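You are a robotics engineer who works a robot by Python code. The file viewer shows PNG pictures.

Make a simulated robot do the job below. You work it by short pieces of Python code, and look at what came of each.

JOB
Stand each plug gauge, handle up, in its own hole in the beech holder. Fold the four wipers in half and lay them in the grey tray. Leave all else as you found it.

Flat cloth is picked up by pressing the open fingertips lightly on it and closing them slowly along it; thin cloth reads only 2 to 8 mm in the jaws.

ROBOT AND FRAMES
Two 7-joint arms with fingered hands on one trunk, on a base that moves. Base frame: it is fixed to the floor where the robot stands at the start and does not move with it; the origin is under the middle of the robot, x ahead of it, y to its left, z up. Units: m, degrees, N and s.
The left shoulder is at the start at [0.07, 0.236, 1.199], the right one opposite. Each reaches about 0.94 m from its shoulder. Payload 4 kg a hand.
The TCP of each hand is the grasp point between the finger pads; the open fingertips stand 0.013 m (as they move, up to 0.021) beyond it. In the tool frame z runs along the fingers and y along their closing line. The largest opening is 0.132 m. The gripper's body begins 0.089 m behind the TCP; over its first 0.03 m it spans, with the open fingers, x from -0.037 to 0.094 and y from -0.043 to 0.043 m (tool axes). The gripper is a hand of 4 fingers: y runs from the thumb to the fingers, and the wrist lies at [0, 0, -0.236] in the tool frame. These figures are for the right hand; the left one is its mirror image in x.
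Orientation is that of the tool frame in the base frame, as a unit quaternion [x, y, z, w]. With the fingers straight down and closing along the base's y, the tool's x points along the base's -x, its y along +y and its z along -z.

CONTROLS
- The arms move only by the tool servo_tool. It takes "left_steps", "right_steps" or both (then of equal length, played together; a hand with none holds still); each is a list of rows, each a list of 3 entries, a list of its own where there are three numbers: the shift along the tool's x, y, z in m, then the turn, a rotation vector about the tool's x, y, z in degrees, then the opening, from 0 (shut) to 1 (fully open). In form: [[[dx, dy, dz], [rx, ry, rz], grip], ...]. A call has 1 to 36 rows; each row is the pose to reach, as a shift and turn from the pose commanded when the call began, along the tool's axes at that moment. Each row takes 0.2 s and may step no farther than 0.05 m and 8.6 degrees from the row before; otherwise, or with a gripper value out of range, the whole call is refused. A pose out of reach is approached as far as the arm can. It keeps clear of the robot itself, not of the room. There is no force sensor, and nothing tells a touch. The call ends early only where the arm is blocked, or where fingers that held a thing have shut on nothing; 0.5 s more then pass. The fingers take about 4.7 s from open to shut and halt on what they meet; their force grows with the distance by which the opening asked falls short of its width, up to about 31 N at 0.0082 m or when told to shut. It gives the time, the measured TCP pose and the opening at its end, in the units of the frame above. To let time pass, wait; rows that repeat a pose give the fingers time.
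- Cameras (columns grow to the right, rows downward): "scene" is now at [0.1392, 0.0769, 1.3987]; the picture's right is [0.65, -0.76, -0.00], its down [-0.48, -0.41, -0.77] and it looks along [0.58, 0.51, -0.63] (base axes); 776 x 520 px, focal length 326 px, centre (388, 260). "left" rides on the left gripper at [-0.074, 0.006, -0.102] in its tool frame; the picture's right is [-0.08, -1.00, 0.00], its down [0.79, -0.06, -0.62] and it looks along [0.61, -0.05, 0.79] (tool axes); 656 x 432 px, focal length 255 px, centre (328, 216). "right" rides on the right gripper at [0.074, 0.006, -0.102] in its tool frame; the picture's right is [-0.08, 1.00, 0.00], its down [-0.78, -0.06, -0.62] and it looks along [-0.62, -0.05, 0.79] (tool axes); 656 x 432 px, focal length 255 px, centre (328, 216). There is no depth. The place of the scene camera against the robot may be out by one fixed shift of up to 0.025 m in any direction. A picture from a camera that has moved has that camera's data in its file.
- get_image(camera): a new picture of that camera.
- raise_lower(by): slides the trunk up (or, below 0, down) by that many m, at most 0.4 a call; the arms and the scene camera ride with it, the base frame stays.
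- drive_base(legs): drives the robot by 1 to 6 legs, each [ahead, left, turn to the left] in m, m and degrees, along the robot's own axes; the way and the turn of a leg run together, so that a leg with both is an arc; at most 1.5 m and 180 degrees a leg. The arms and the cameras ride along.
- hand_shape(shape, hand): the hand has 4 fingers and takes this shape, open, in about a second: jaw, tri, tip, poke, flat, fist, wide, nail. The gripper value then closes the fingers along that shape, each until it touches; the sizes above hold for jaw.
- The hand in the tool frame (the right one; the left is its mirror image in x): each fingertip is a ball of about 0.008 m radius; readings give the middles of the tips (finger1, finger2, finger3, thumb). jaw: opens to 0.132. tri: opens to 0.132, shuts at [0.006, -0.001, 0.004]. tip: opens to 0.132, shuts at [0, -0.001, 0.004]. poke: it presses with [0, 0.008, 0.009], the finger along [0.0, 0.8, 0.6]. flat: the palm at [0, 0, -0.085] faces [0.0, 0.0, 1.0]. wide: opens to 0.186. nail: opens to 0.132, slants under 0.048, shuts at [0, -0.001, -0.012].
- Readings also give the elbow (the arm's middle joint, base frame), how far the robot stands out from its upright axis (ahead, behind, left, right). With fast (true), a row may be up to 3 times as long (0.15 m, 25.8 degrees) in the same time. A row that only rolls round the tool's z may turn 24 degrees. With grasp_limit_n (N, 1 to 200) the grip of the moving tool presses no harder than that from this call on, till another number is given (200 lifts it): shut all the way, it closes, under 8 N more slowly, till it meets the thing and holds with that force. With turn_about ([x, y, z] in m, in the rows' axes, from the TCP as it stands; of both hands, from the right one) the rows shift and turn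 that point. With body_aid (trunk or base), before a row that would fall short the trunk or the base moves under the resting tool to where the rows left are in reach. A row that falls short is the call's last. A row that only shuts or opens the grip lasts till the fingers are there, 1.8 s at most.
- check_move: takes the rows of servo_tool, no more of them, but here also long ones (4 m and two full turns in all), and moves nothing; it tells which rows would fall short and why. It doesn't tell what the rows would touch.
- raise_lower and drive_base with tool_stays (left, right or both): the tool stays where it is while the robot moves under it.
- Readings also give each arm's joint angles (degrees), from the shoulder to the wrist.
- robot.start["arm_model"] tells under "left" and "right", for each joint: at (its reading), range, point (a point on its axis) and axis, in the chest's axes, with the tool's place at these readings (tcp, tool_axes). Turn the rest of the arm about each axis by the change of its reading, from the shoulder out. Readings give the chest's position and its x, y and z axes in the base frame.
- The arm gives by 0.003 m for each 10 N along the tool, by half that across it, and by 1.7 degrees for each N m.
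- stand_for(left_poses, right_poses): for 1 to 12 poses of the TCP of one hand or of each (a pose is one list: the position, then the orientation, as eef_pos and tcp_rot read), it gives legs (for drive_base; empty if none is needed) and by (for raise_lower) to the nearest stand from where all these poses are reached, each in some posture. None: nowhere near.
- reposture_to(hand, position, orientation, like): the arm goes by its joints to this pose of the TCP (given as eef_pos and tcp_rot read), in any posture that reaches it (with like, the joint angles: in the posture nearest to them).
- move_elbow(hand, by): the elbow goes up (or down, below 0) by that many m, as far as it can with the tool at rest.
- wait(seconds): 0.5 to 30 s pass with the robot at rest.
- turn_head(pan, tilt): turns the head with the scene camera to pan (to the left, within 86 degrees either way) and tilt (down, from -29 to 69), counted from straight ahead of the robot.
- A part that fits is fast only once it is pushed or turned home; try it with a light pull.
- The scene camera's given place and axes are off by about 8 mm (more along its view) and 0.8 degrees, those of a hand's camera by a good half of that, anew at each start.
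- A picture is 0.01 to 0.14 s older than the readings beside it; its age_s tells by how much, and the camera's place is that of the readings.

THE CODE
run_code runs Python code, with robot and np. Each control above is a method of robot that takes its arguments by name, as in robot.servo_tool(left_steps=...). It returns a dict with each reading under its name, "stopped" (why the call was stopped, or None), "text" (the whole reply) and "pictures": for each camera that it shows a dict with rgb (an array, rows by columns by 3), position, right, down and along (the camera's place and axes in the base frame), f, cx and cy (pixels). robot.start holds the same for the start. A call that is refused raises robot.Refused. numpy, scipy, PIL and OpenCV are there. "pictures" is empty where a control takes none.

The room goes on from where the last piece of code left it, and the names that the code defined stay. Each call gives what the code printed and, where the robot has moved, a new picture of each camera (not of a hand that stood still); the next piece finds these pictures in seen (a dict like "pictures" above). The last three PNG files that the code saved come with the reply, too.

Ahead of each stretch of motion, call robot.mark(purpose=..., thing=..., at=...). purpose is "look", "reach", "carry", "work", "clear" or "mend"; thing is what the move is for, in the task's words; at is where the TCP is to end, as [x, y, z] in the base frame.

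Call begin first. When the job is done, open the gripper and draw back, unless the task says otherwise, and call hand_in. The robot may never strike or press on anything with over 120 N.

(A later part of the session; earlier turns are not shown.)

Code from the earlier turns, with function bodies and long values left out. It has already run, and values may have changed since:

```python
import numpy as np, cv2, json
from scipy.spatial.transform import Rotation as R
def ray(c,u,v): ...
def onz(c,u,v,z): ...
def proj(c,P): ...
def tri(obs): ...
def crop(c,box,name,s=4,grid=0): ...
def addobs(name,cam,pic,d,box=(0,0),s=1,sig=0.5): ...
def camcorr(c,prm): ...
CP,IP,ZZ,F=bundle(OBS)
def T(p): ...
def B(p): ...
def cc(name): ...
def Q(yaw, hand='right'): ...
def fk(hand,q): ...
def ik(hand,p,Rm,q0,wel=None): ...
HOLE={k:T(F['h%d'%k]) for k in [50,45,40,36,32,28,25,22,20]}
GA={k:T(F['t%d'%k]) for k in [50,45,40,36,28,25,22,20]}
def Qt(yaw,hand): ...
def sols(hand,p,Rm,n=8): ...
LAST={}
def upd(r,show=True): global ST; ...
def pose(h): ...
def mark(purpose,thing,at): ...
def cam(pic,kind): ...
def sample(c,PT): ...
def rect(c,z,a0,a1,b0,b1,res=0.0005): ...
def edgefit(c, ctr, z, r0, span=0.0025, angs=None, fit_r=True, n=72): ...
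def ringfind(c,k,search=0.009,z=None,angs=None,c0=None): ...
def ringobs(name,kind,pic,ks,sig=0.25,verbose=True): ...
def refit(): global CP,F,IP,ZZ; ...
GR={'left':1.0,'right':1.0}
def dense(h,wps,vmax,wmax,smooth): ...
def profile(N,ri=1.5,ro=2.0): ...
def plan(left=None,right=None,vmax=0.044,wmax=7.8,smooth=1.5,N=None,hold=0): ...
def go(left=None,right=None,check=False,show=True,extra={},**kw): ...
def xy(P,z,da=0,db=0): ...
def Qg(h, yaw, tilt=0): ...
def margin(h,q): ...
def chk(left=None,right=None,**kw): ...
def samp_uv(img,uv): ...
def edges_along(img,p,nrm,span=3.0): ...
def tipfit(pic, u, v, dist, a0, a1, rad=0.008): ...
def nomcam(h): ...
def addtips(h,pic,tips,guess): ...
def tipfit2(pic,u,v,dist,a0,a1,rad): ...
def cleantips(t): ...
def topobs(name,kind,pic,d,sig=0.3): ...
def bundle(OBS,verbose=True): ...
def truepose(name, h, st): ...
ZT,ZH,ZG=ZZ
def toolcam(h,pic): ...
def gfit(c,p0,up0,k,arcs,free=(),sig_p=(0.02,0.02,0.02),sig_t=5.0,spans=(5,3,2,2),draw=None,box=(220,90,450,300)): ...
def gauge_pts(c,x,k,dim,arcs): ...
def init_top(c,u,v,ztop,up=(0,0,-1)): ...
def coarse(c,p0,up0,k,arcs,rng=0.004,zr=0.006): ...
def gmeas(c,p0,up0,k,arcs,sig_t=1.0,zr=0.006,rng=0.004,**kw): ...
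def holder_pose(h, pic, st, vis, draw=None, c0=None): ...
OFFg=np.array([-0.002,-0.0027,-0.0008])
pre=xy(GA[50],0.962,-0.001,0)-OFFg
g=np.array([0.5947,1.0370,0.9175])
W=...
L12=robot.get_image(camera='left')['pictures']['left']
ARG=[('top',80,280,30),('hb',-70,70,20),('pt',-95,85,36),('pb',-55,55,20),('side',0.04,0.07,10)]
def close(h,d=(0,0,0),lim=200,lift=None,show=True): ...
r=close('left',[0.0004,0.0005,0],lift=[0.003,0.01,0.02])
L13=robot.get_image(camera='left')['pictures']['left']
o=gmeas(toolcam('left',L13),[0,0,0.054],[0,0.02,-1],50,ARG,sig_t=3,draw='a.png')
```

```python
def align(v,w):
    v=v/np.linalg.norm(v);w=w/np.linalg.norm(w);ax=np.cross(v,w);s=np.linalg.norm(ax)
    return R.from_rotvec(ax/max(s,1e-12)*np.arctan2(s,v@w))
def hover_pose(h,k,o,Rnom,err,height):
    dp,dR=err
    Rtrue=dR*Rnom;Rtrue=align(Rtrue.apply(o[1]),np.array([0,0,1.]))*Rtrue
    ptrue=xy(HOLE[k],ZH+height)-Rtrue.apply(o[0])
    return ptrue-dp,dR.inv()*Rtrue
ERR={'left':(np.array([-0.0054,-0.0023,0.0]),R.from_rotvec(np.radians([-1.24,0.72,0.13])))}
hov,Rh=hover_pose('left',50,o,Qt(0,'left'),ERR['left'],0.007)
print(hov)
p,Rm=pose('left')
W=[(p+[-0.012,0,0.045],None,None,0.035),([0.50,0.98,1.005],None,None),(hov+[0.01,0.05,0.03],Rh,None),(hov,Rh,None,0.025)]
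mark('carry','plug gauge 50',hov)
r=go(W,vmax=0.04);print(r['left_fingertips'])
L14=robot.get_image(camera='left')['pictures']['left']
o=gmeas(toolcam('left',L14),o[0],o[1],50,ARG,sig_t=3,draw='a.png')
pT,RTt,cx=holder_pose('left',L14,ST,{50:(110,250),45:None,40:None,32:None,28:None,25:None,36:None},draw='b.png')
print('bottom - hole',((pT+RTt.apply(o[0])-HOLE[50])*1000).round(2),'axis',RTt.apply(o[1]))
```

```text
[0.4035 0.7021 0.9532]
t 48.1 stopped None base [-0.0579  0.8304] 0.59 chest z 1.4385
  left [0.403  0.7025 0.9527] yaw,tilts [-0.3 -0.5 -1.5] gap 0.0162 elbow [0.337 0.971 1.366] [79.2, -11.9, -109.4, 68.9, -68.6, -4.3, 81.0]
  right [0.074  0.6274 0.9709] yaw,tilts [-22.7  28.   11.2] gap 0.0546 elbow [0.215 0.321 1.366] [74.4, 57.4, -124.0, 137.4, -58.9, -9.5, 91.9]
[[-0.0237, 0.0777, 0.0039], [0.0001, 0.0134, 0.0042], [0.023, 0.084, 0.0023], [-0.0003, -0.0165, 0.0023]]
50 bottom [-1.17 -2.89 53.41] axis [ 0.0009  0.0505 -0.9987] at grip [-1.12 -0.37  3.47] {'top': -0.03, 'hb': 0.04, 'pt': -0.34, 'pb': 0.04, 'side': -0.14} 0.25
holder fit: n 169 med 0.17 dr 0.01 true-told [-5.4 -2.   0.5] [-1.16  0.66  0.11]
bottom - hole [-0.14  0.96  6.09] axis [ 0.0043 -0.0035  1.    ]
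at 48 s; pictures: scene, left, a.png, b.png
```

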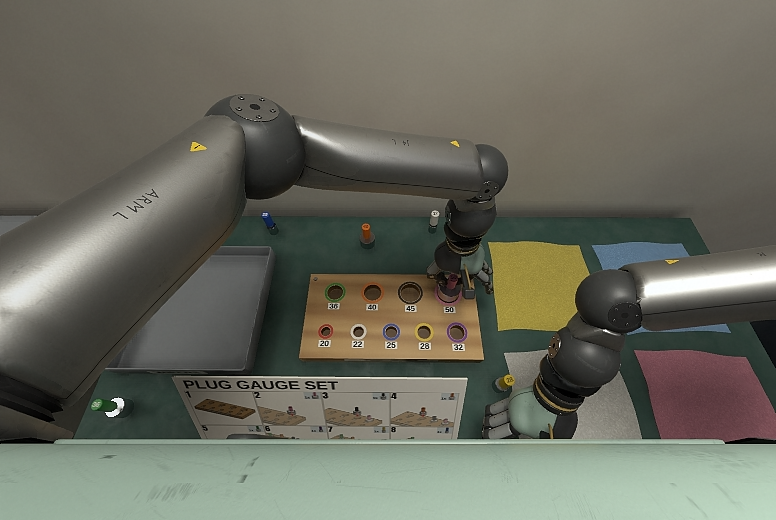

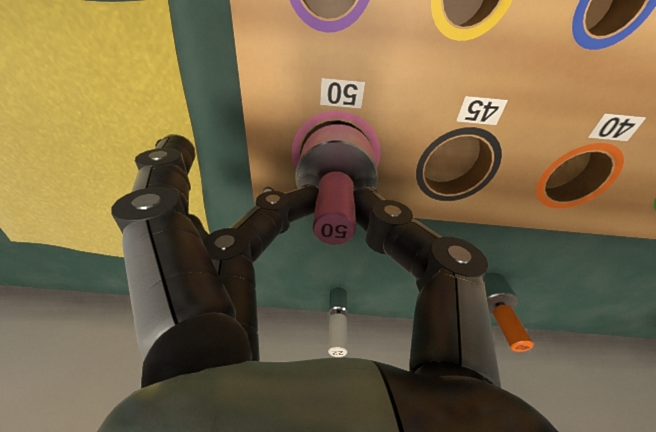

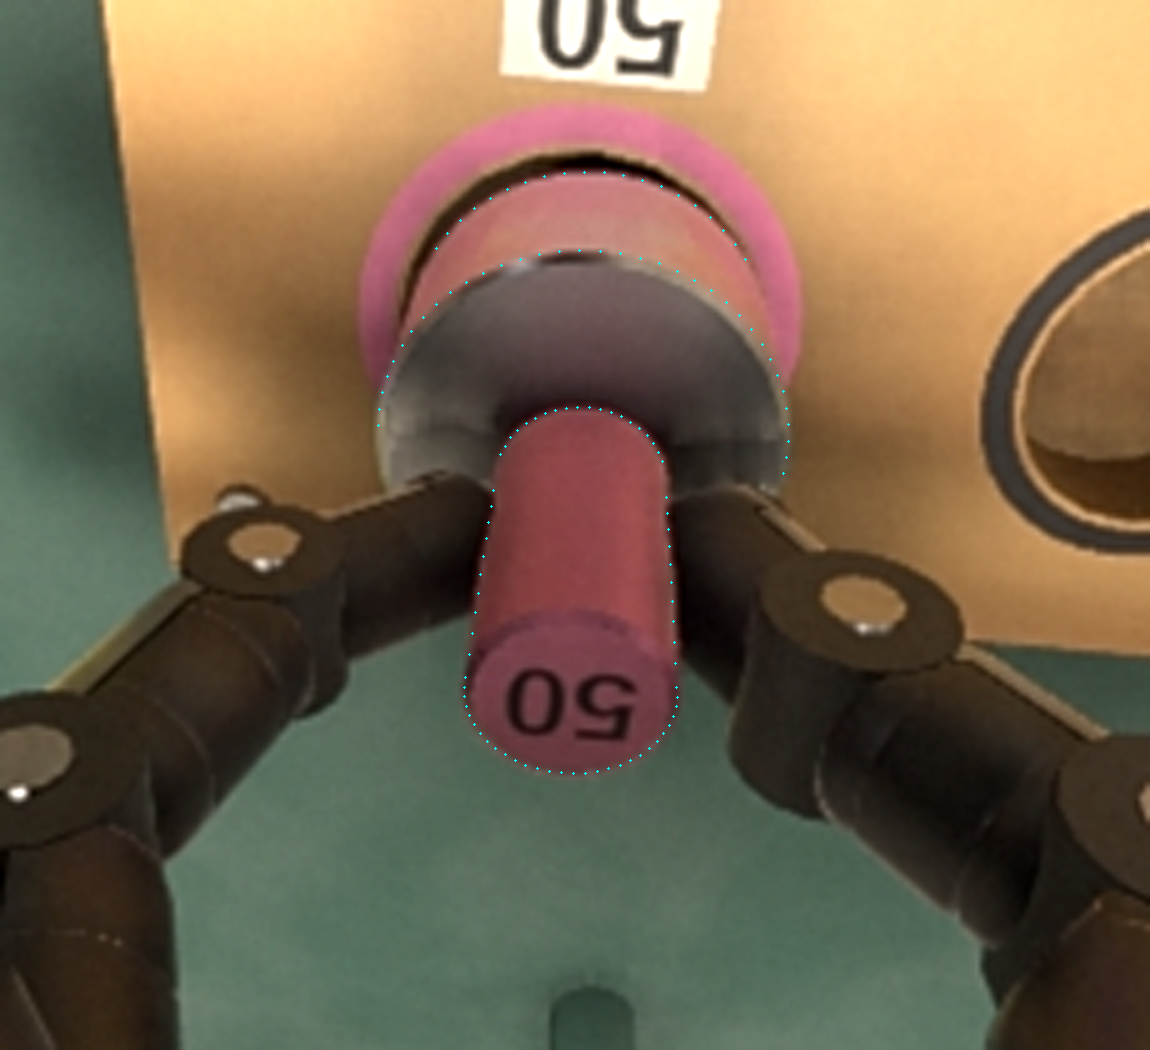

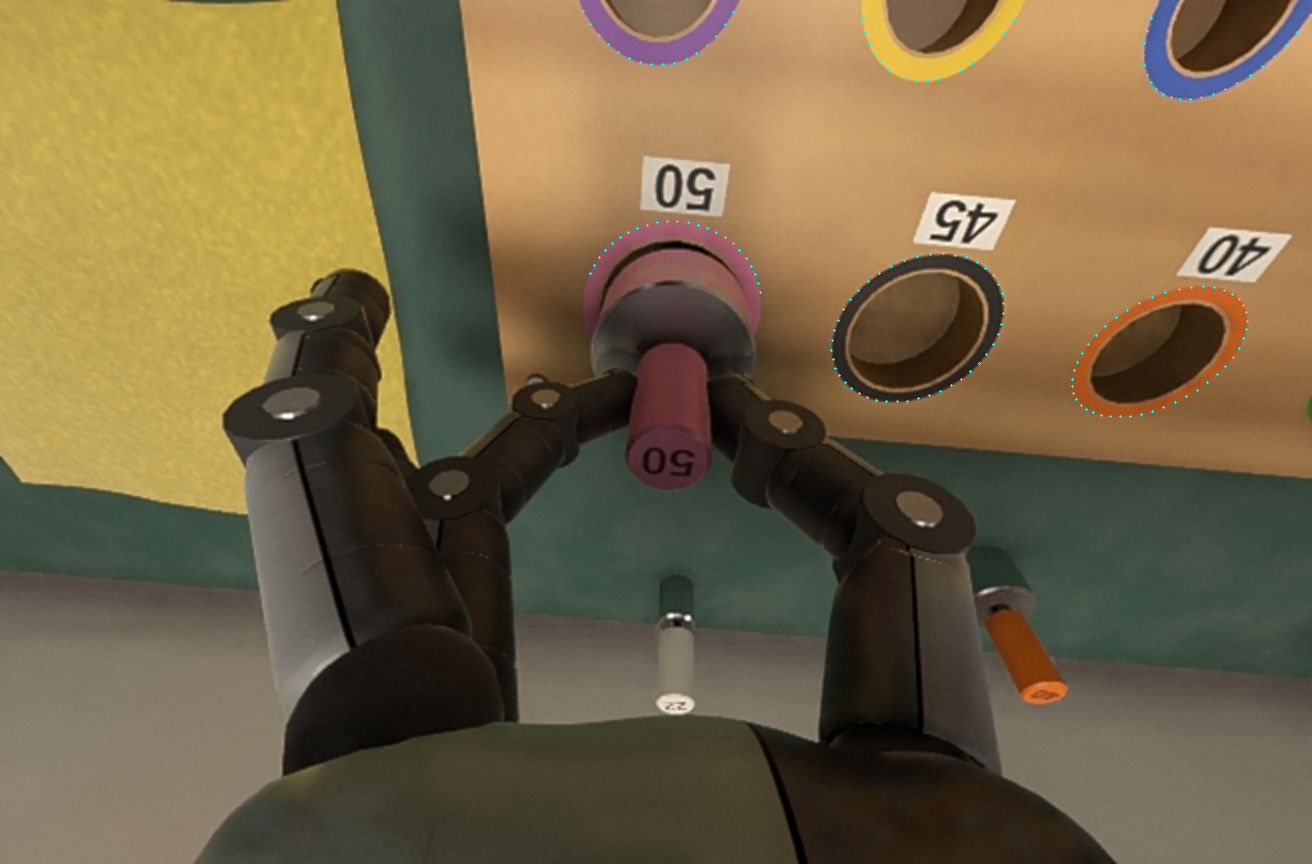

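```python
def relmove(h,ds,grips=None,rots=None,show=False,**kw):
    # ds: shifts in table axes from the commanded pose
    p,Rm=pose(h)
    rows=[[Rm.inv().apply(d).tolist(),[0,0,0] if rots is None else np.degrees((Rm.inv()*rots[i]*Rm).as_rotvec()).tolist(),GR[h] if grips is None else grips[i]] for i,d in enumerate(ds)]
    r=robot.servo_tool(**{h+'_steps':rows},**kw)
    if grips is not None: GR[h]=grips[-1]
    return upd(r,show)
def state(h,k,o,vis,arcs=None,draw=True,**kw):
    pic=robot.get_image(camera=h)['pictures'][h];LAST[h]=pic
    o=gmeas(toolcam(h,pic),o[0],o[1],k,ARG if arcs is None else arcs,sig_t=3,draw='a.png' if draw else None,**kw)
    pT,RTt,cx=holder_pose(h,pic,ST,vis)
    p0,R0=pose(h);ERR[h]=(pT-p0,RTt*R0.inv())
    e=pT+RTt.apply(o[0])-HOLE[k];ax=RTt.apply(o[1])
    print('bottom - hole',(e*1000).round(2),'axis',ax)
    return o,e,ax
e=pT+RTt.apply(o[0])-HOLE[50]
mark('carry','plug gauge 50',hov-[0,0,0.012])
r=relmove('left',[[-e[0],-e[1],-z] for z in (0.002,0.004,0.006,0.009,0.012)],show=True)
ARI=[a for a in ARG if a[0]!='pb']
o,e,ax=state('left',50,o,{50:(110,250),45:None,40:None,32:None,28:None,25:None},ARI)
```

```text
t 49.4 stopped None base [-0.0579  0.8304] 0.59 chest z 1.4385
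  left [0.4043 0.7012 0.9412] yaw,tilts [-0.3 -0.5 -1.5] gap 0.0162 elbow [0.335 0.967 1.359] [78.0, -12.7, -110.3, 66.7, -67.6, -4.4, 79.8]
  right [0.0744 0.6271 0.9709] yaw,tilts [-22.7  28.   11.2] gap 0.0546 elbow [0.215 0.321 1.366] [74.4, 57.4, -124.0, 137.4, -58.9, -9.5, 91.9]
50 bottom [-1.08 -2.89 51.73] axis [-0.0215  0.0536 -0.9983] at grip [-2.16 -0.21  1.81] {'top': -0.01, 'hb': 0.21, 'pt': -0.5, 'side': -0.12} 0.26
holder fit: n 163 med 0.18 dr 0.02 true-told [-5.5 -2.2  0. ] [-1.14  0.68  0.14]
bottom - hole [ 1.12 -0.43 -4.22] axis [-0.0179 -0.007   0.9998]
at 49 s; pictures: scene, left, a.png
```

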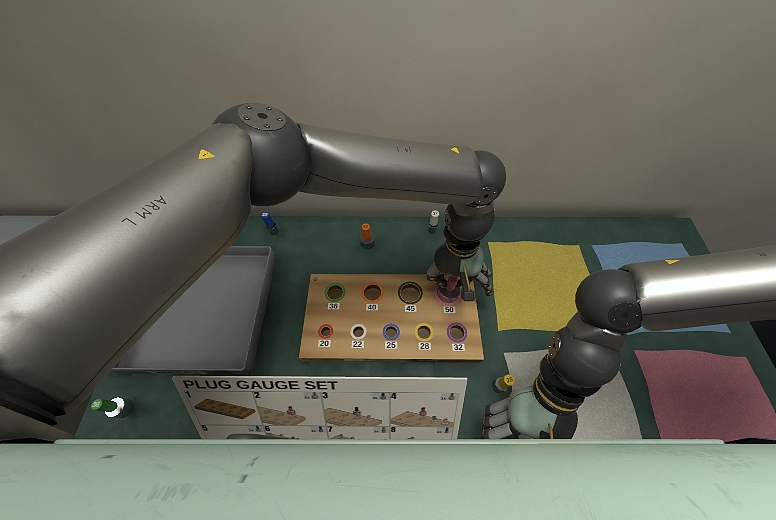

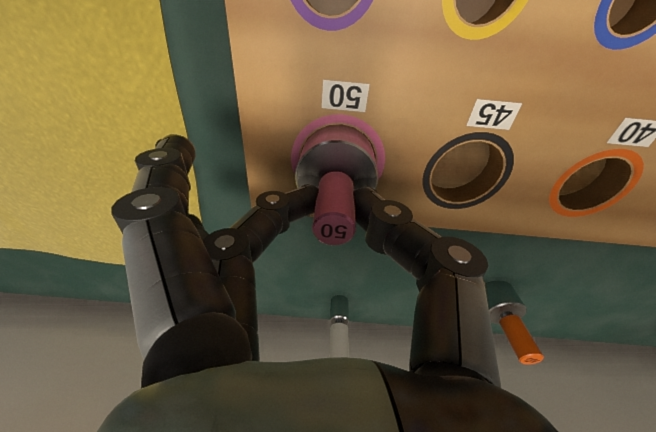

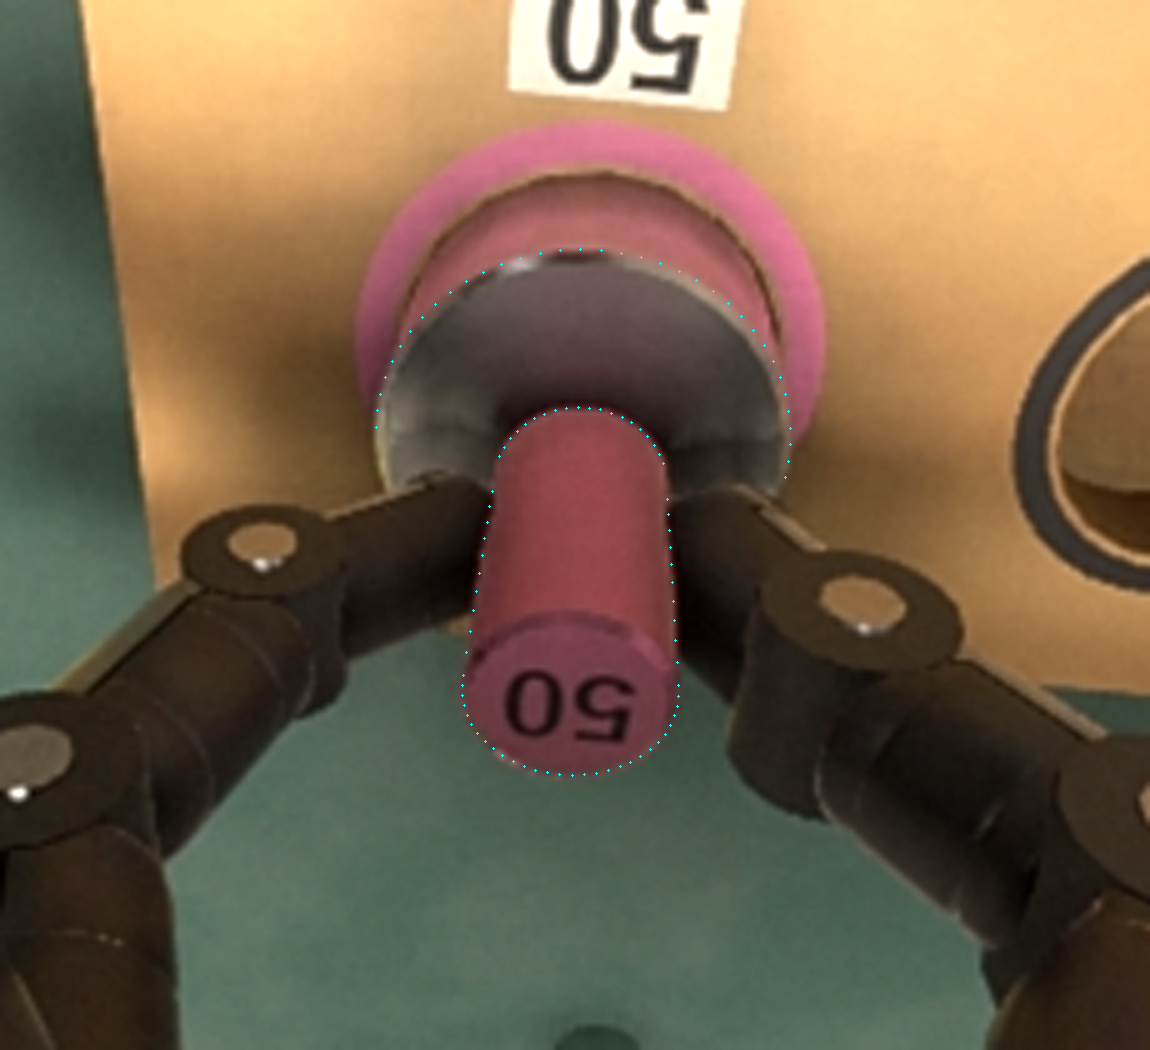

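```python
p,Rm=pose('left')
mark('carry','plug gauge 50',p-[0,0,0.016])
r=relmove('left',[[-0.0005,0.0002,-z] for z in (0.004,0.009,0.013,0.016)],show=True)
o0=(np.array([-1.17,-2.89,53.41])/1000,np.array([0.0009,0.0505,-0.9987]))
o,e,ax=state('left',50,o0,{50:(110,250),45:None,40:None,32:None,28:None,25:None},ARI)
```

```text
t 50.5 stopped None base [-0.0579  0.8304] 0.59 chest z 1.4386
  left [0.4038 0.7021 0.9265] yaw,tilts [-0.3 -0.6 -1.7] gap 0.0163 elbow [0.332 0.965 1.35 ] [76.4, -13.1, -111.4, 65.0, -66.3, -4.9, 78.6]
  right [0.0743 0.6273 0.9711] yaw,tilts [-22.7  28.   11.2] gap 0.0546 elbow [0.215 0.321 1.366] [74.4, 57.4, -124.0, 137.4, -58.9, -9.5, 91.9]
50 bottom [-1.18 -2.51 51.48] axis [-0.0205  0.0452 -0.9988] at grip [-2.2  -0.25  1.54] {'top': -0.11, 'hb': 0.09, 'pt': -0.02, 'side': -0.09} 0.24
holder fit: n 149 med 0.18 dr 0.0 true-told [-5.4 -2.2  0.1] [-1.06  0.74  0.1 ]
bottom - hole [  0.69  -0.04 -18.63] axis [-0.0176  0.0022  0.9998]
at 51 s; pictures: scene, left, a.png
```

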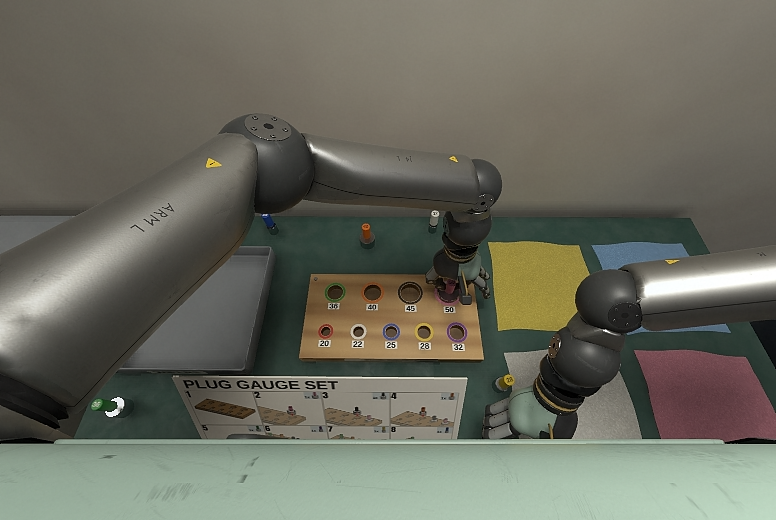

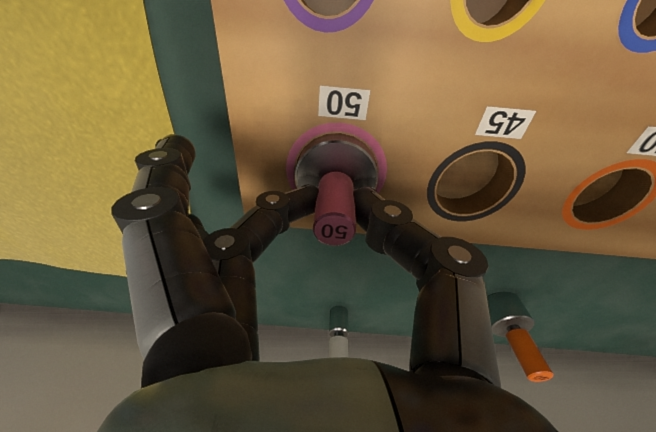

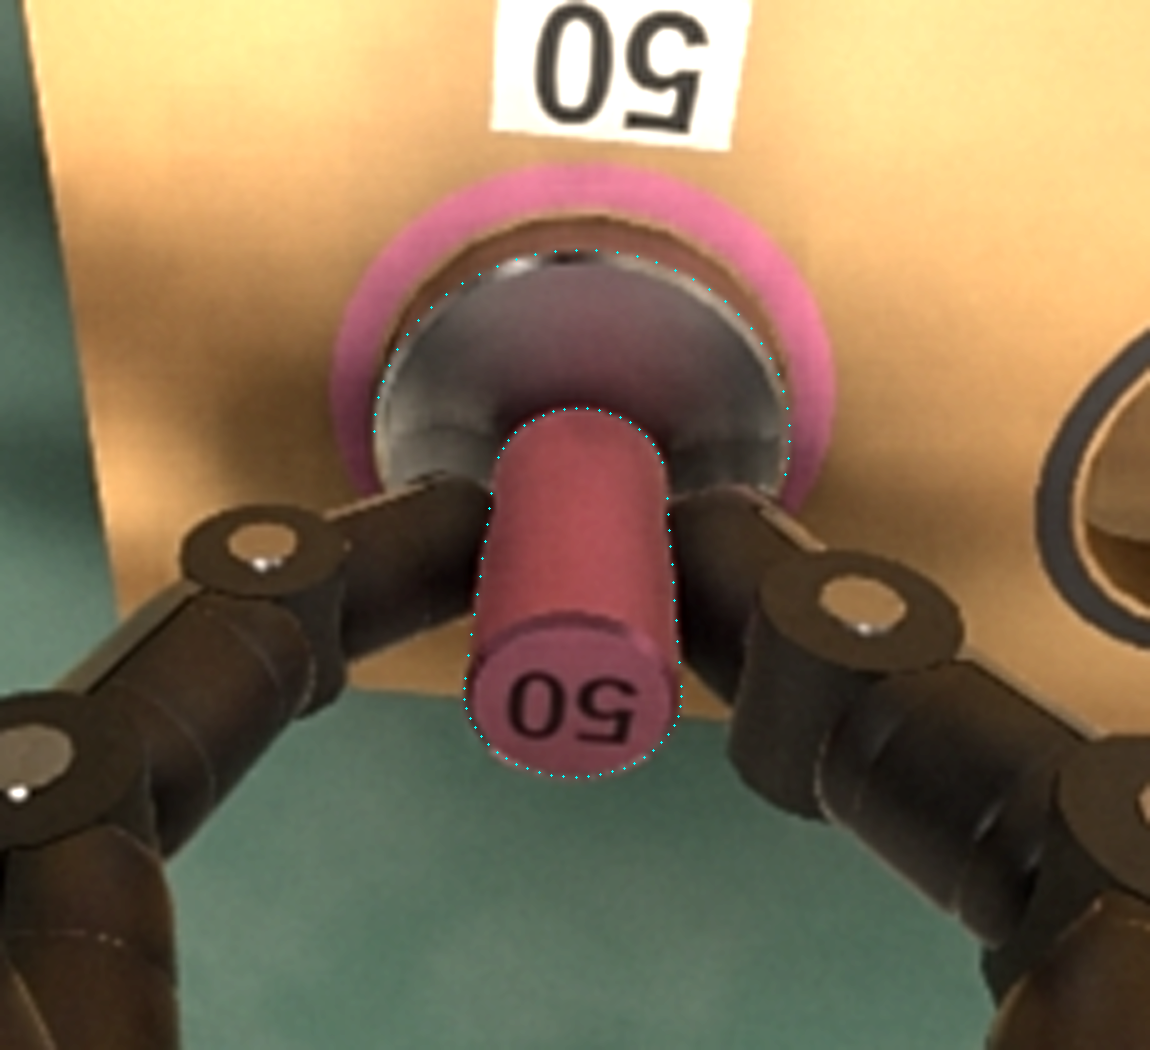

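```python
cTL,cTR,cBR=T(F['cTL']),T(F['cTR']),T(F['cBR']);print(cTL,cTR,cBR)
def segs(a,b,n,r): return [np.r_[np.array(a)+(np.array(b)-np.array(a))*t,r] for t in np.linspace(0,1,n)]
def handpts(h,gap=0.045,shape='tip'):
    s=1 if h=='right' else -1;P=[]
    for x in (-0.023,0.023):
        if shape=='tip': P+=segs([x,0.035,-0.09],[x,0.075,-0.045],4,0.012)+segs([x,0.075,-0.045],[x,0.10,-0.008],4,0.01)+segs([x,0.07,-0.04],[x,0.08,0.003],3,0.01)
        else: P+=segs([x,0.035,-0.09],[x,0.045+gap/4,-0.035],4,0.012)+segs([x,0.045+gap/4,-0.035],[x,gap/2+.008,0.005],4,0.009)
    for sg in (1,-1): P+=segs([0,sg*0.035,-0.09],[0,sg*(0.045+gap/4),-0.035],4,0.012)+segs([0,sg*(0.045+gap/4),-0.035],[0,sg*(gap/2+.008),0.005],4,0.009)
    P+=segs([0,0,-0.115],[0,0,-0.14],2,0.047)+segs([0,0,-0.16],[0,0,-0.236],4,0.043)+segs([s*0.04,0,-0.12],[s*0.08,0.006,-0.107],3,0.02)
    return np.array(P)
def carddist(P):
    o=cBR;e1=np.array([0,1.,0]);w=cTL[1]-cTR[1];e2=cTR-cBR;e2[1]=0;L=np.linalg.norm(e2);e2/=L
    d=P-o;u=np.clip(d@e1,0,w);v=np.clip(d@e2,0,L)
    d1=np.linalg.norm(d-np.outer(u,e1)-np.outer(v,e2),axis=1)
    out=d1
    for b in (cTR[1]+0.083,cTL[1]-0.083):  # struts
        S=np.array([[0.03,b,0.863]])+np.array([[0.168*i/8+0.1*j/8,0,0.175*j/8] for i in range(9) for j in range(9-i)])
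        out=np.minimum(out,np.linalg.norm(P[:,None]-S[None],axis=2).min(1))
    return out
POS={k:GA[k].copy() for k in GA};POS[50]=xy(HOLE[50],ZH+0.055)
def clear(h,p,Rm,skip=(),gap=0.045,shape='tip',carry=None):
    H=handpts(h,gap,shape);P=p+Rm.apply(H[:,:3]);r=H[:,3]
    if carry is not None:
        P=np.r_[P,[p-[0,0,0.054-carry/2000+0.002]],[p-[0,0,0.01]]];r=np.r_[r,carry/2000*1.25,0.01]
    out={'card':(carddist(P)-r).min(),'wall':(0.664-P[:,0]-r).min()}
    for k,t in POS.items():
        if k in skip: continue
        dr=np.linalg.norm(P[:,:2]-t[:2],axis=1)
        d=np.minimum(np.hypot(np.maximum(dr-0.01,0),np.maximum(P[:,2]-t[2],0)),np.hypot(np.maximum(dr-k/2000,0),np.maximum(P[:,2]-t[2]+0.046,0)))-r
        out[k]=d.min()
    return out
def worst(h,Y,**kw):
    o={}
    for y in Y:
        for k,v in clear(h,y[:3],R.from_quat(y[3:]),**kw).items(): o[k]=min(o.get(k,9),v)
    return {k:int(round(v*1000)) for k,v in o.items() if v<0.04}
stand=T(ST['chest position'])
for yaw,tilt in [(-45,-30),(-60,-30),(-70,-30),(-60,-35),(-70,-35),(-80,-35),(90,30),(90,35),(70,35),(110,30)]:
    Rq=Qg('right',yaw,tilt);g=xy(GA[45],0.914);pre=g-Rq.apply([0,0,0.05]);o=[]
    for p in (g,pre):
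        q,e,el=ik('right',p-stand,Rq.as_matrix(),np.array(ST['right_joint angles']));o.append((q.round(0).tolist(),round(float(e),1)))
    print(yaw,tilt,o,worst('right',[np.r_[p,Rq.as_quat()] for p in (g,pre)],skip=(45,)))
```

```text
[0.1667 1.1438 1.1107] [0.1679 0.7232 1.11  ] [0.0264 0.724  0.8633]
-45 -30 [([24.0, 68.0, -83.0, 131.0, -55.0, -21.0, 89.0], 0.0), ([34.0, 74.0, -86.0, 137.0, -59.0, -15.0, 94.0], 0.0)] {'card': 16}
-60 -30 [([5.0, 73.0, -68.0, 133.0, -45.0, -22.0, 91.0], 0.0), ([9.0, 81.0, -66.0, 139.0, -47.0, -16.0, 96.0], 0.0)] {'card': 35}
-70 -30 [([-2.0, 77.0, -66.0, 134.0, -34.0, -22.0, 93.0], 0.0), ([1.0, 86.0, -65.0, 140.0, -35.0, -17.0, 97.0], 0.0)] {28: 30}
-60 -35 [([5.0, 74.0, -67.0, 130.0, -44.0, -14.0, 89.0], 0.0), ([8.0, 82.0, -65.0, 135.0, -46.0, -8.0, 92.0], 0.0)] {'card': 35, 28: 37}
-70 -35 [([-2.0, 78.0, -66.0, 131.0, -33.0, -14.0, 91.0], 0.0), ([1.0, 87.0, -65.0, 136.0, -33.0, -9.0, 94.0], 0.0)] {28: 26}
-80 -35 [([-5.0, 81.0, -70.0, 132.0, -21.0, -14.0, 93.0], 0.0), ([-2.0, 90.0, -71.0, 137.0, -20.0, -9.0, 95.0], 0.0)] {28: 24}
90 30 [([-7.0, 81.0, -75.0, 135.0, -9.0, -24.0, -84.0], 0.0), ([-6.0, 91.0, -75.0, 141.0, -8.0, -20.0, -83.0], 0.0)] {}
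90 35 [([-7.0, 82.0, -75.0, 132.0, -8.0, -15.0, -85.0], 0.0), ([-6.0, 92.0, -76.0, 138.0, -6.0, -10.0, -84.0], 0.0)] {}
70 35 [([-13.0, 81.0, -83.0, 133.0, 16.0, -17.0, -83.0], 0.0), ([-14.0, 90.0, -86.0, 138.0, 20.0, -13.0, -84.0], 0.0)] {}
110 30 [([-1.0, 77.0, -67.0, 134.0, -34.0, -22.0, -87.0], 0.0), ([1.0, 86.0, -65.0, 140.0, -35.0, -17.0, -83.0], 0.0)] {}
at 51 s; pictures: none, as the robot has not moved
```

```python
def go(left=None,right=None,show=True,release=None,extra={},**kw):
    if release: GR[release[0]]=release[1]
    st,paths=plan(left,right,**kw)
    if release:
        for k in st: st[k]=[[[0,0,0],[0,0,0],GR[k[:-6]]]]+st[k]
    r=robot.servo_tool(**st,**extra)
    for h in ['left','right']:
        if h+'_steps' in st: GR[h]=st[h+'_steps'][-1][2]
    return upd(r,show)
def pre_check(left=None,right=None,skip=(),carry=None,gap=0.045,shape='tip',**kw):
    st,paths=plan(left,right,**kw)
    t=robot.check_move(**st)['text']
    txt='|'.join(l for l in t.split('\n') if 'fingertips' not in l)
    print('rows',len(next(iter(st.values()))),txt,{h:worst(h,Y,skip=skip,carry=carry,gap=gap,shape=shape) for h,Y in paths.items()})
    return 'every row is in reach' in txt
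R45=Qg('right',-60,-32);g45=xy(GA[45],0.915)-np.array([0.0004,0.0029,-0.0015]);pre45=g45-R45.apply([0,0,0.06])
print(worst('right',[np.r_[pre45,R45.as_quat()]],gap=0.132))
p,Rm=pose('left');G=0.04/.132
g=xy(GA[40],ZT+0.054)-np.array([-0.0015,-0.0017,-0.002])
W=[(p+[0,0,0.05],None,G,0.035),([0.50,0.85,0.995],Qt(0,'left'),None),(g+[0,0,0.05],None,None),(g,None,None,0.025)]
Rw=[(pre45,R45,None)]
if pre_check(W,Rw,skip=(50,40,45)):
    mark('clear','plug gauge 50',g)
    r=go(W,Rw,release=('left',G))
    L15=robot.get_image(camera='left')['pictures']['left']
    o=gmeas(toolcam('left',L15),[0,0,0.054],[0,0.02,-1],40,ARG,draw='a.png')
```

```text
{28: 38}
rows 15 every row is in reach {'left': {}, 'right': {'card': -9, 28: 38}}
t 55.0 stopped None base [-0.0579  0.8304] 0.59 chest z 1.4389
  left [0.555  0.8976 0.9174] yaw,tilts [ 0.1  0.  -0.1] gap 0.0414 elbow [0.349 1.057 1.356] [78.4, 2.1, -115.4, 49.1, -62.5, 7.4, 50.9]
  right [0.0617 0.6132 0.9673] yaw,tilts [-63.8  15.5  28.3] gap 0.0546 elbow [0.063 0.254 1.398] [63.7, 84.8, -123.6, 139.0, -39.7, -11.0, 94.5]
40 bottom [ 3.33 -1.67 53.34] axis [-0.0017  0.0195 -0.9998] at grip [ 3.25 -0.69  3.35] {'top': -0.39, 'hb': -0.2, 'pt': -0.01, 'pb': 0.06, 'side': 0.19} 0.21
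at 55 s; pictures: scene, right, left, a.png
```

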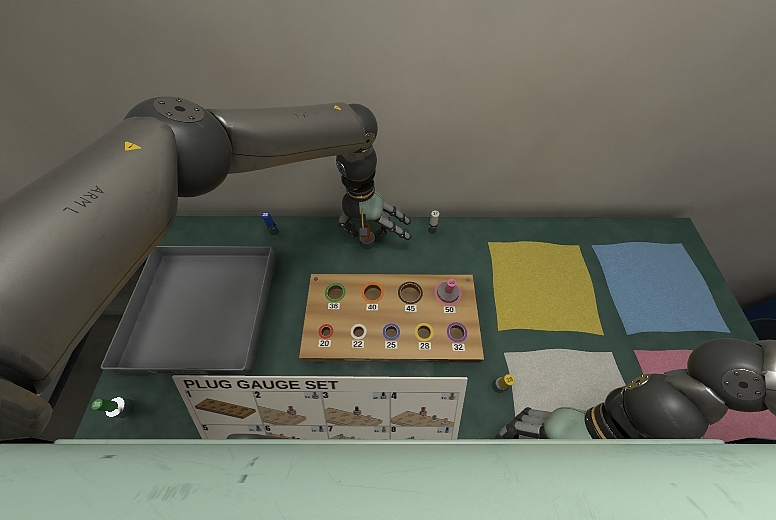

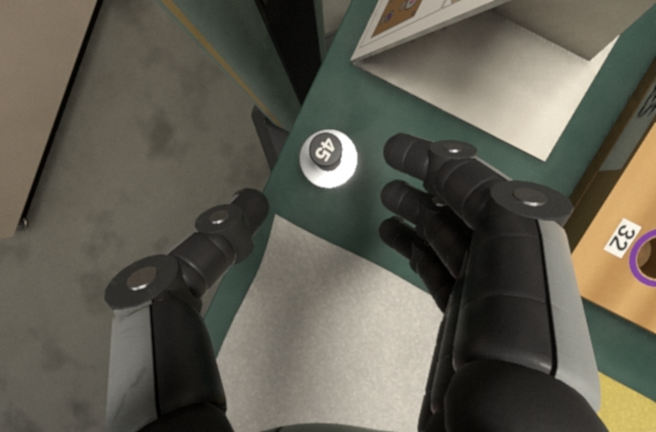

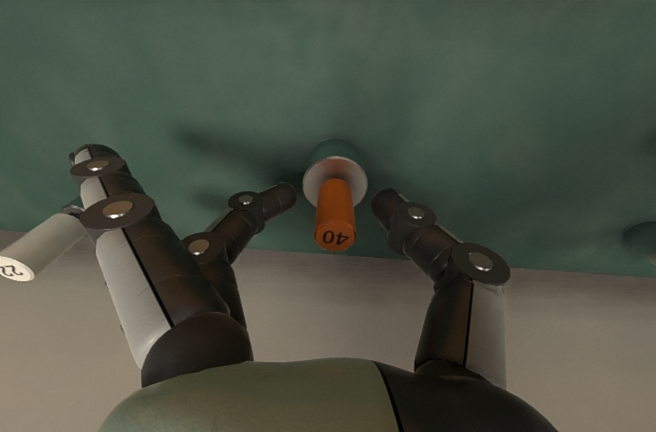

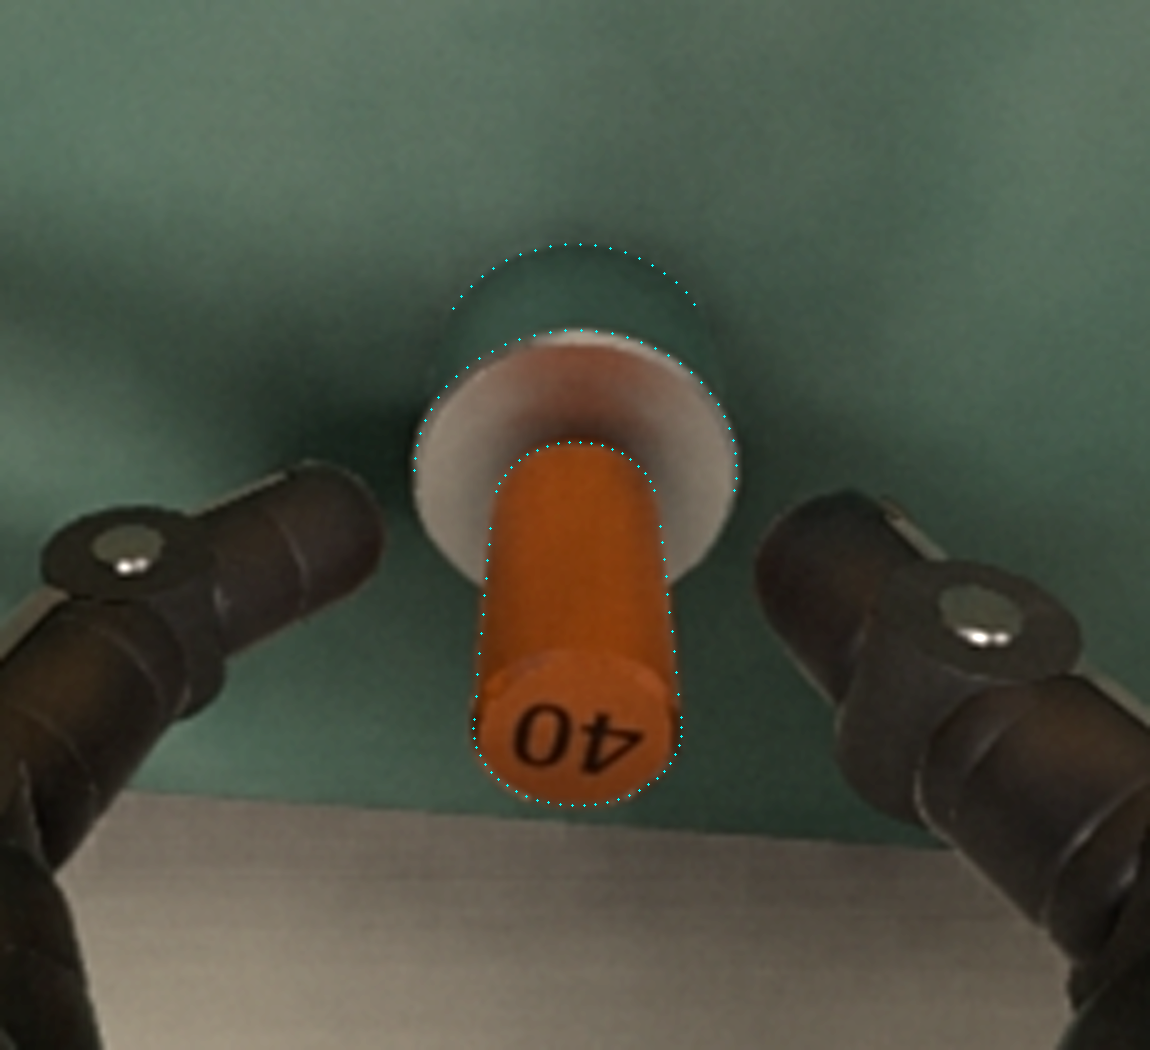

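```python
o40=o
mark('reach','plug gauge 45',g45)
r=robot.hand_shape(shape='tip',hand='right');upd(r);GR['right']=1.0
R16=robot.get_image(camera='right')['pictures']['right']
p,Rm=pose('right');up=Rm.inv().apply([0,0,1]);p0=Rm.inv().apply(xy(GA[45],ZT)-p-np.array([0.0004,0.0029,-0.0015]))
print(p0,up)
ART=[('top',0,350,36),('pt',0,350,48)]
o=gmeas(toolcam('right',R16),p0,up,45,ART,sig_t=0.5,rng=0.006,draw='a.png')
print('implied gauge foot (told frame)',p+Rm.apply(o[0]),Rm.apply(o[1]))
```

```text
t 55.9 stopped None base [-0.0579  0.8304] 0.59 chest z 1.4389
  left [0.5549 0.8977 0.9174] yaw,tilts [ 0.1  0.  -0.1] gap 0.0414 elbow [0.349 1.057 1.356] [78.4, 2.1, -115.4, 49.1, -62.5, 7.4, 50.9]
  right [0.0617 0.6133 0.9678] yaw,tilts [-63.8  15.5  28.3] gap 0.132 elbow [0.063 0.254 1.399] [63.8, 84.9, -123.6, 139.0, -39.8, -11.0, 94.5]
[-0.0296  0.0006  0.1047] [ 0.529  -0.0007 -0.8486]
45 bottom [-30.47   1.67 107.58] axis [ 0.531  -0.0064 -0.8473] at grip [-3.92  1.35 65.22] {'top': 0.1, 'pt': -0.07} 0.14
implied gauge foot (told frame) [0.0474 0.6409 0.8604] [-0.0061 -0.0008  1.    ]
at 56 s; pictures: scene, right, a.png
```

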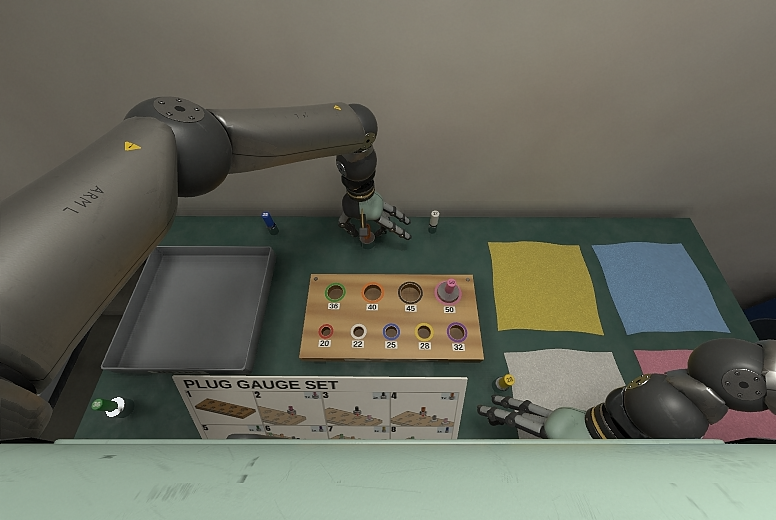

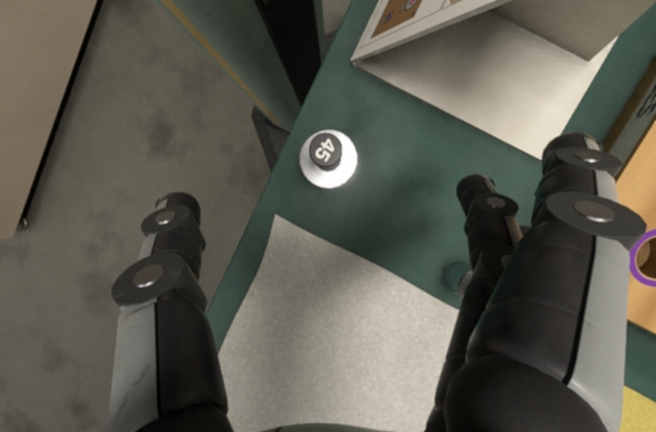

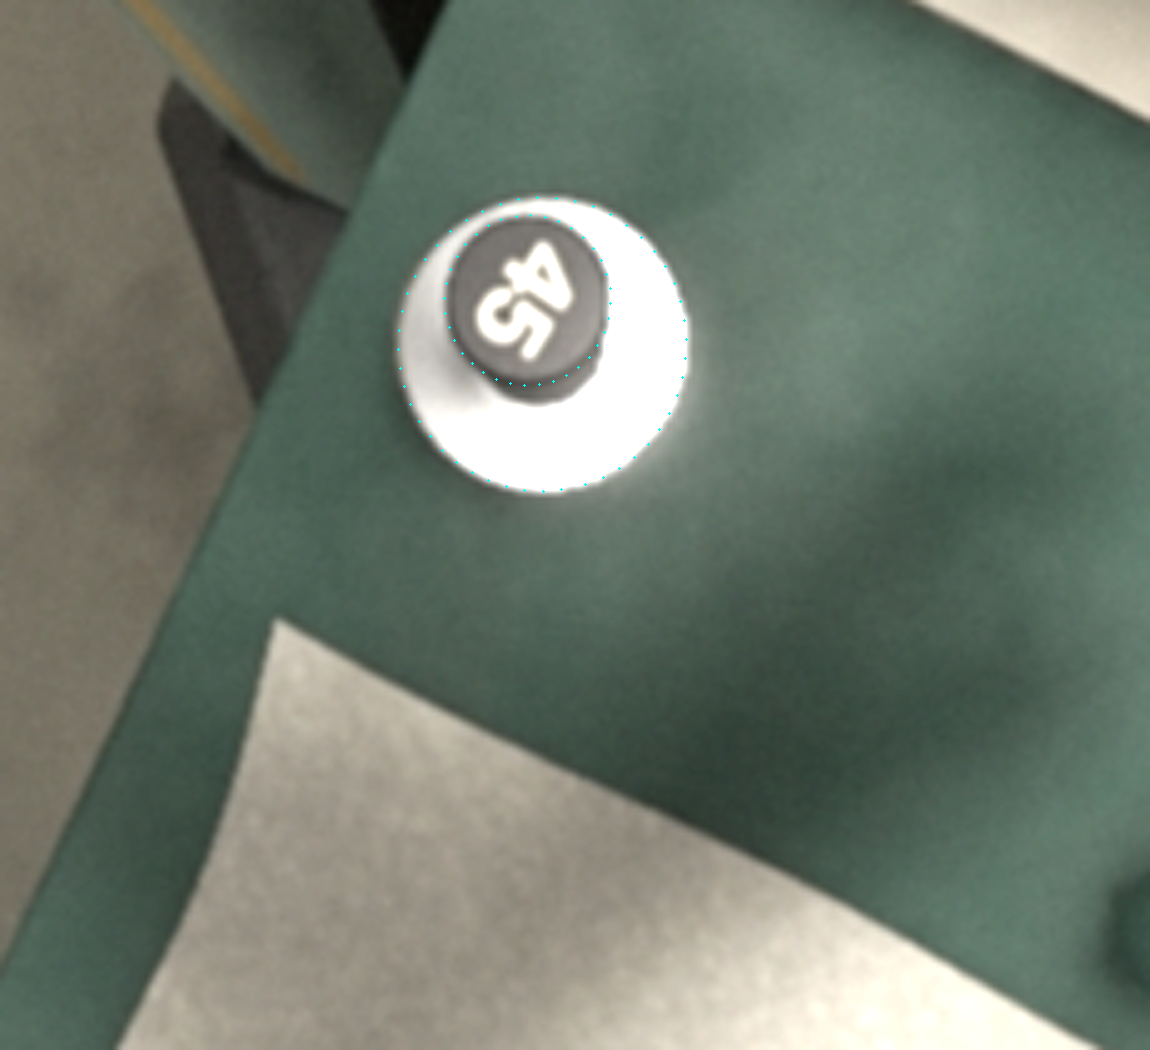

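```python
p,Rm=pose('right');foot=p+Rm.apply(o[0]);foot[2]=0.862
g45=foot+[0,0,0.05]-R45.apply([0,0,0.003])
st,paths=plan(None,[(g45,R45,0.04/.132)])
N=len(st['right_steps']);print(N,worst('right',paths['right'],skip=(45,),gap=0.08),robot.check_move(**st)['text'].split('\n')[0])
d=np.array([0.0023,-0.0003,0.0]);rows=[]
for i in range(N):
    lift={N-4:0.003,N-3:0.009,N-2:0.016,N-1:0.02}.get(i,0)
    rows.append([(d+[0,0,-lift]).tolist(),[0,0,0],0.03/.132 if i<2 else 0.0])
mark('reach','plug gauges 45 and 40',g45)
r=robot.servo_tool(left_steps=rows,**st,grasp_limit_n=200);GR.update(left=0.0,right=0.04/.132);upd(r);print(r['left_fingertips'],r['right_fingertips'])
L17=robot.get_image(camera='left')['pictures']['left'];R17=robot.get_image(camera='right')['pictures']['right']
o40=gmeas(toolcam('left',L17),[0,0,0.054],[0,0.02,-1],40,ARG,sig_t=3,draw='a.png')
p,Rm=pose('right');up=Rm.inv().apply([0,0,1]);p0=Rm.inv().apply(foot-p)
ART=[('top',0,350,36),('pt',-60,60,16),('pt',130,230,14)]
o45=gmeas(toolcam('right',R17),p0,up,45,ART,sig_t=0.5,draw='b.png')
```

```text
14 {'card': 37, 28: 40} every row is in reach
t 59.4 stopped None base [-0.0579  0.8304] 0.59 chest z 1.4385
  left [0.5569 0.8981 0.9375] yaw,tilts [ 0.1  0.  -0.1] gap 0.0189 elbow [0.353 1.063 1.374] [81.6, 3.1, -116.5, 52.9, -62.9, 8.8, 53.4]
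  right [0.0482 0.6388 0.9146] yaw,tilts [-64.   15.5  28.4] gap 0.0355 elbow [0.104 0.272 1.353] [52.7, 74.3, -123.0, 132.1, -29.1, -15.9, 92.8]
[[-0.0225, 0.0801, 0.0033], [0.0005, 0.0154, 0.004], [0.0228, 0.0895, -0.0009], [0.0, -0.0143, 0.0021]] [[0.0222, 0.0984, -0.0082], [0.0006, 0.0238, 0.0033], [-0.0231, 0.0991, -0.0077], [0.0, -0.0257, 0.003]]
40 bottom [ 1.75 -0.53 53.4 ] axis [ 0.0058  0.0603 -0.9982] at grip [2.03 2.48 3.49] {'top': -0.02, 'hb': -0.0, 'pt': -0.04, 'pb': 0.03, 'side': -0.19} 0.24
45 bottom [-28.    -0.29  44.86] axis [ 0.5328 -0.0046 -0.8462] at grip [-1.36 -0.52  2.55] {'top': 0.22, 'pt': -0.31} 0.3
at 59 s; pictures: scene, right, left, a.png, b.png
```

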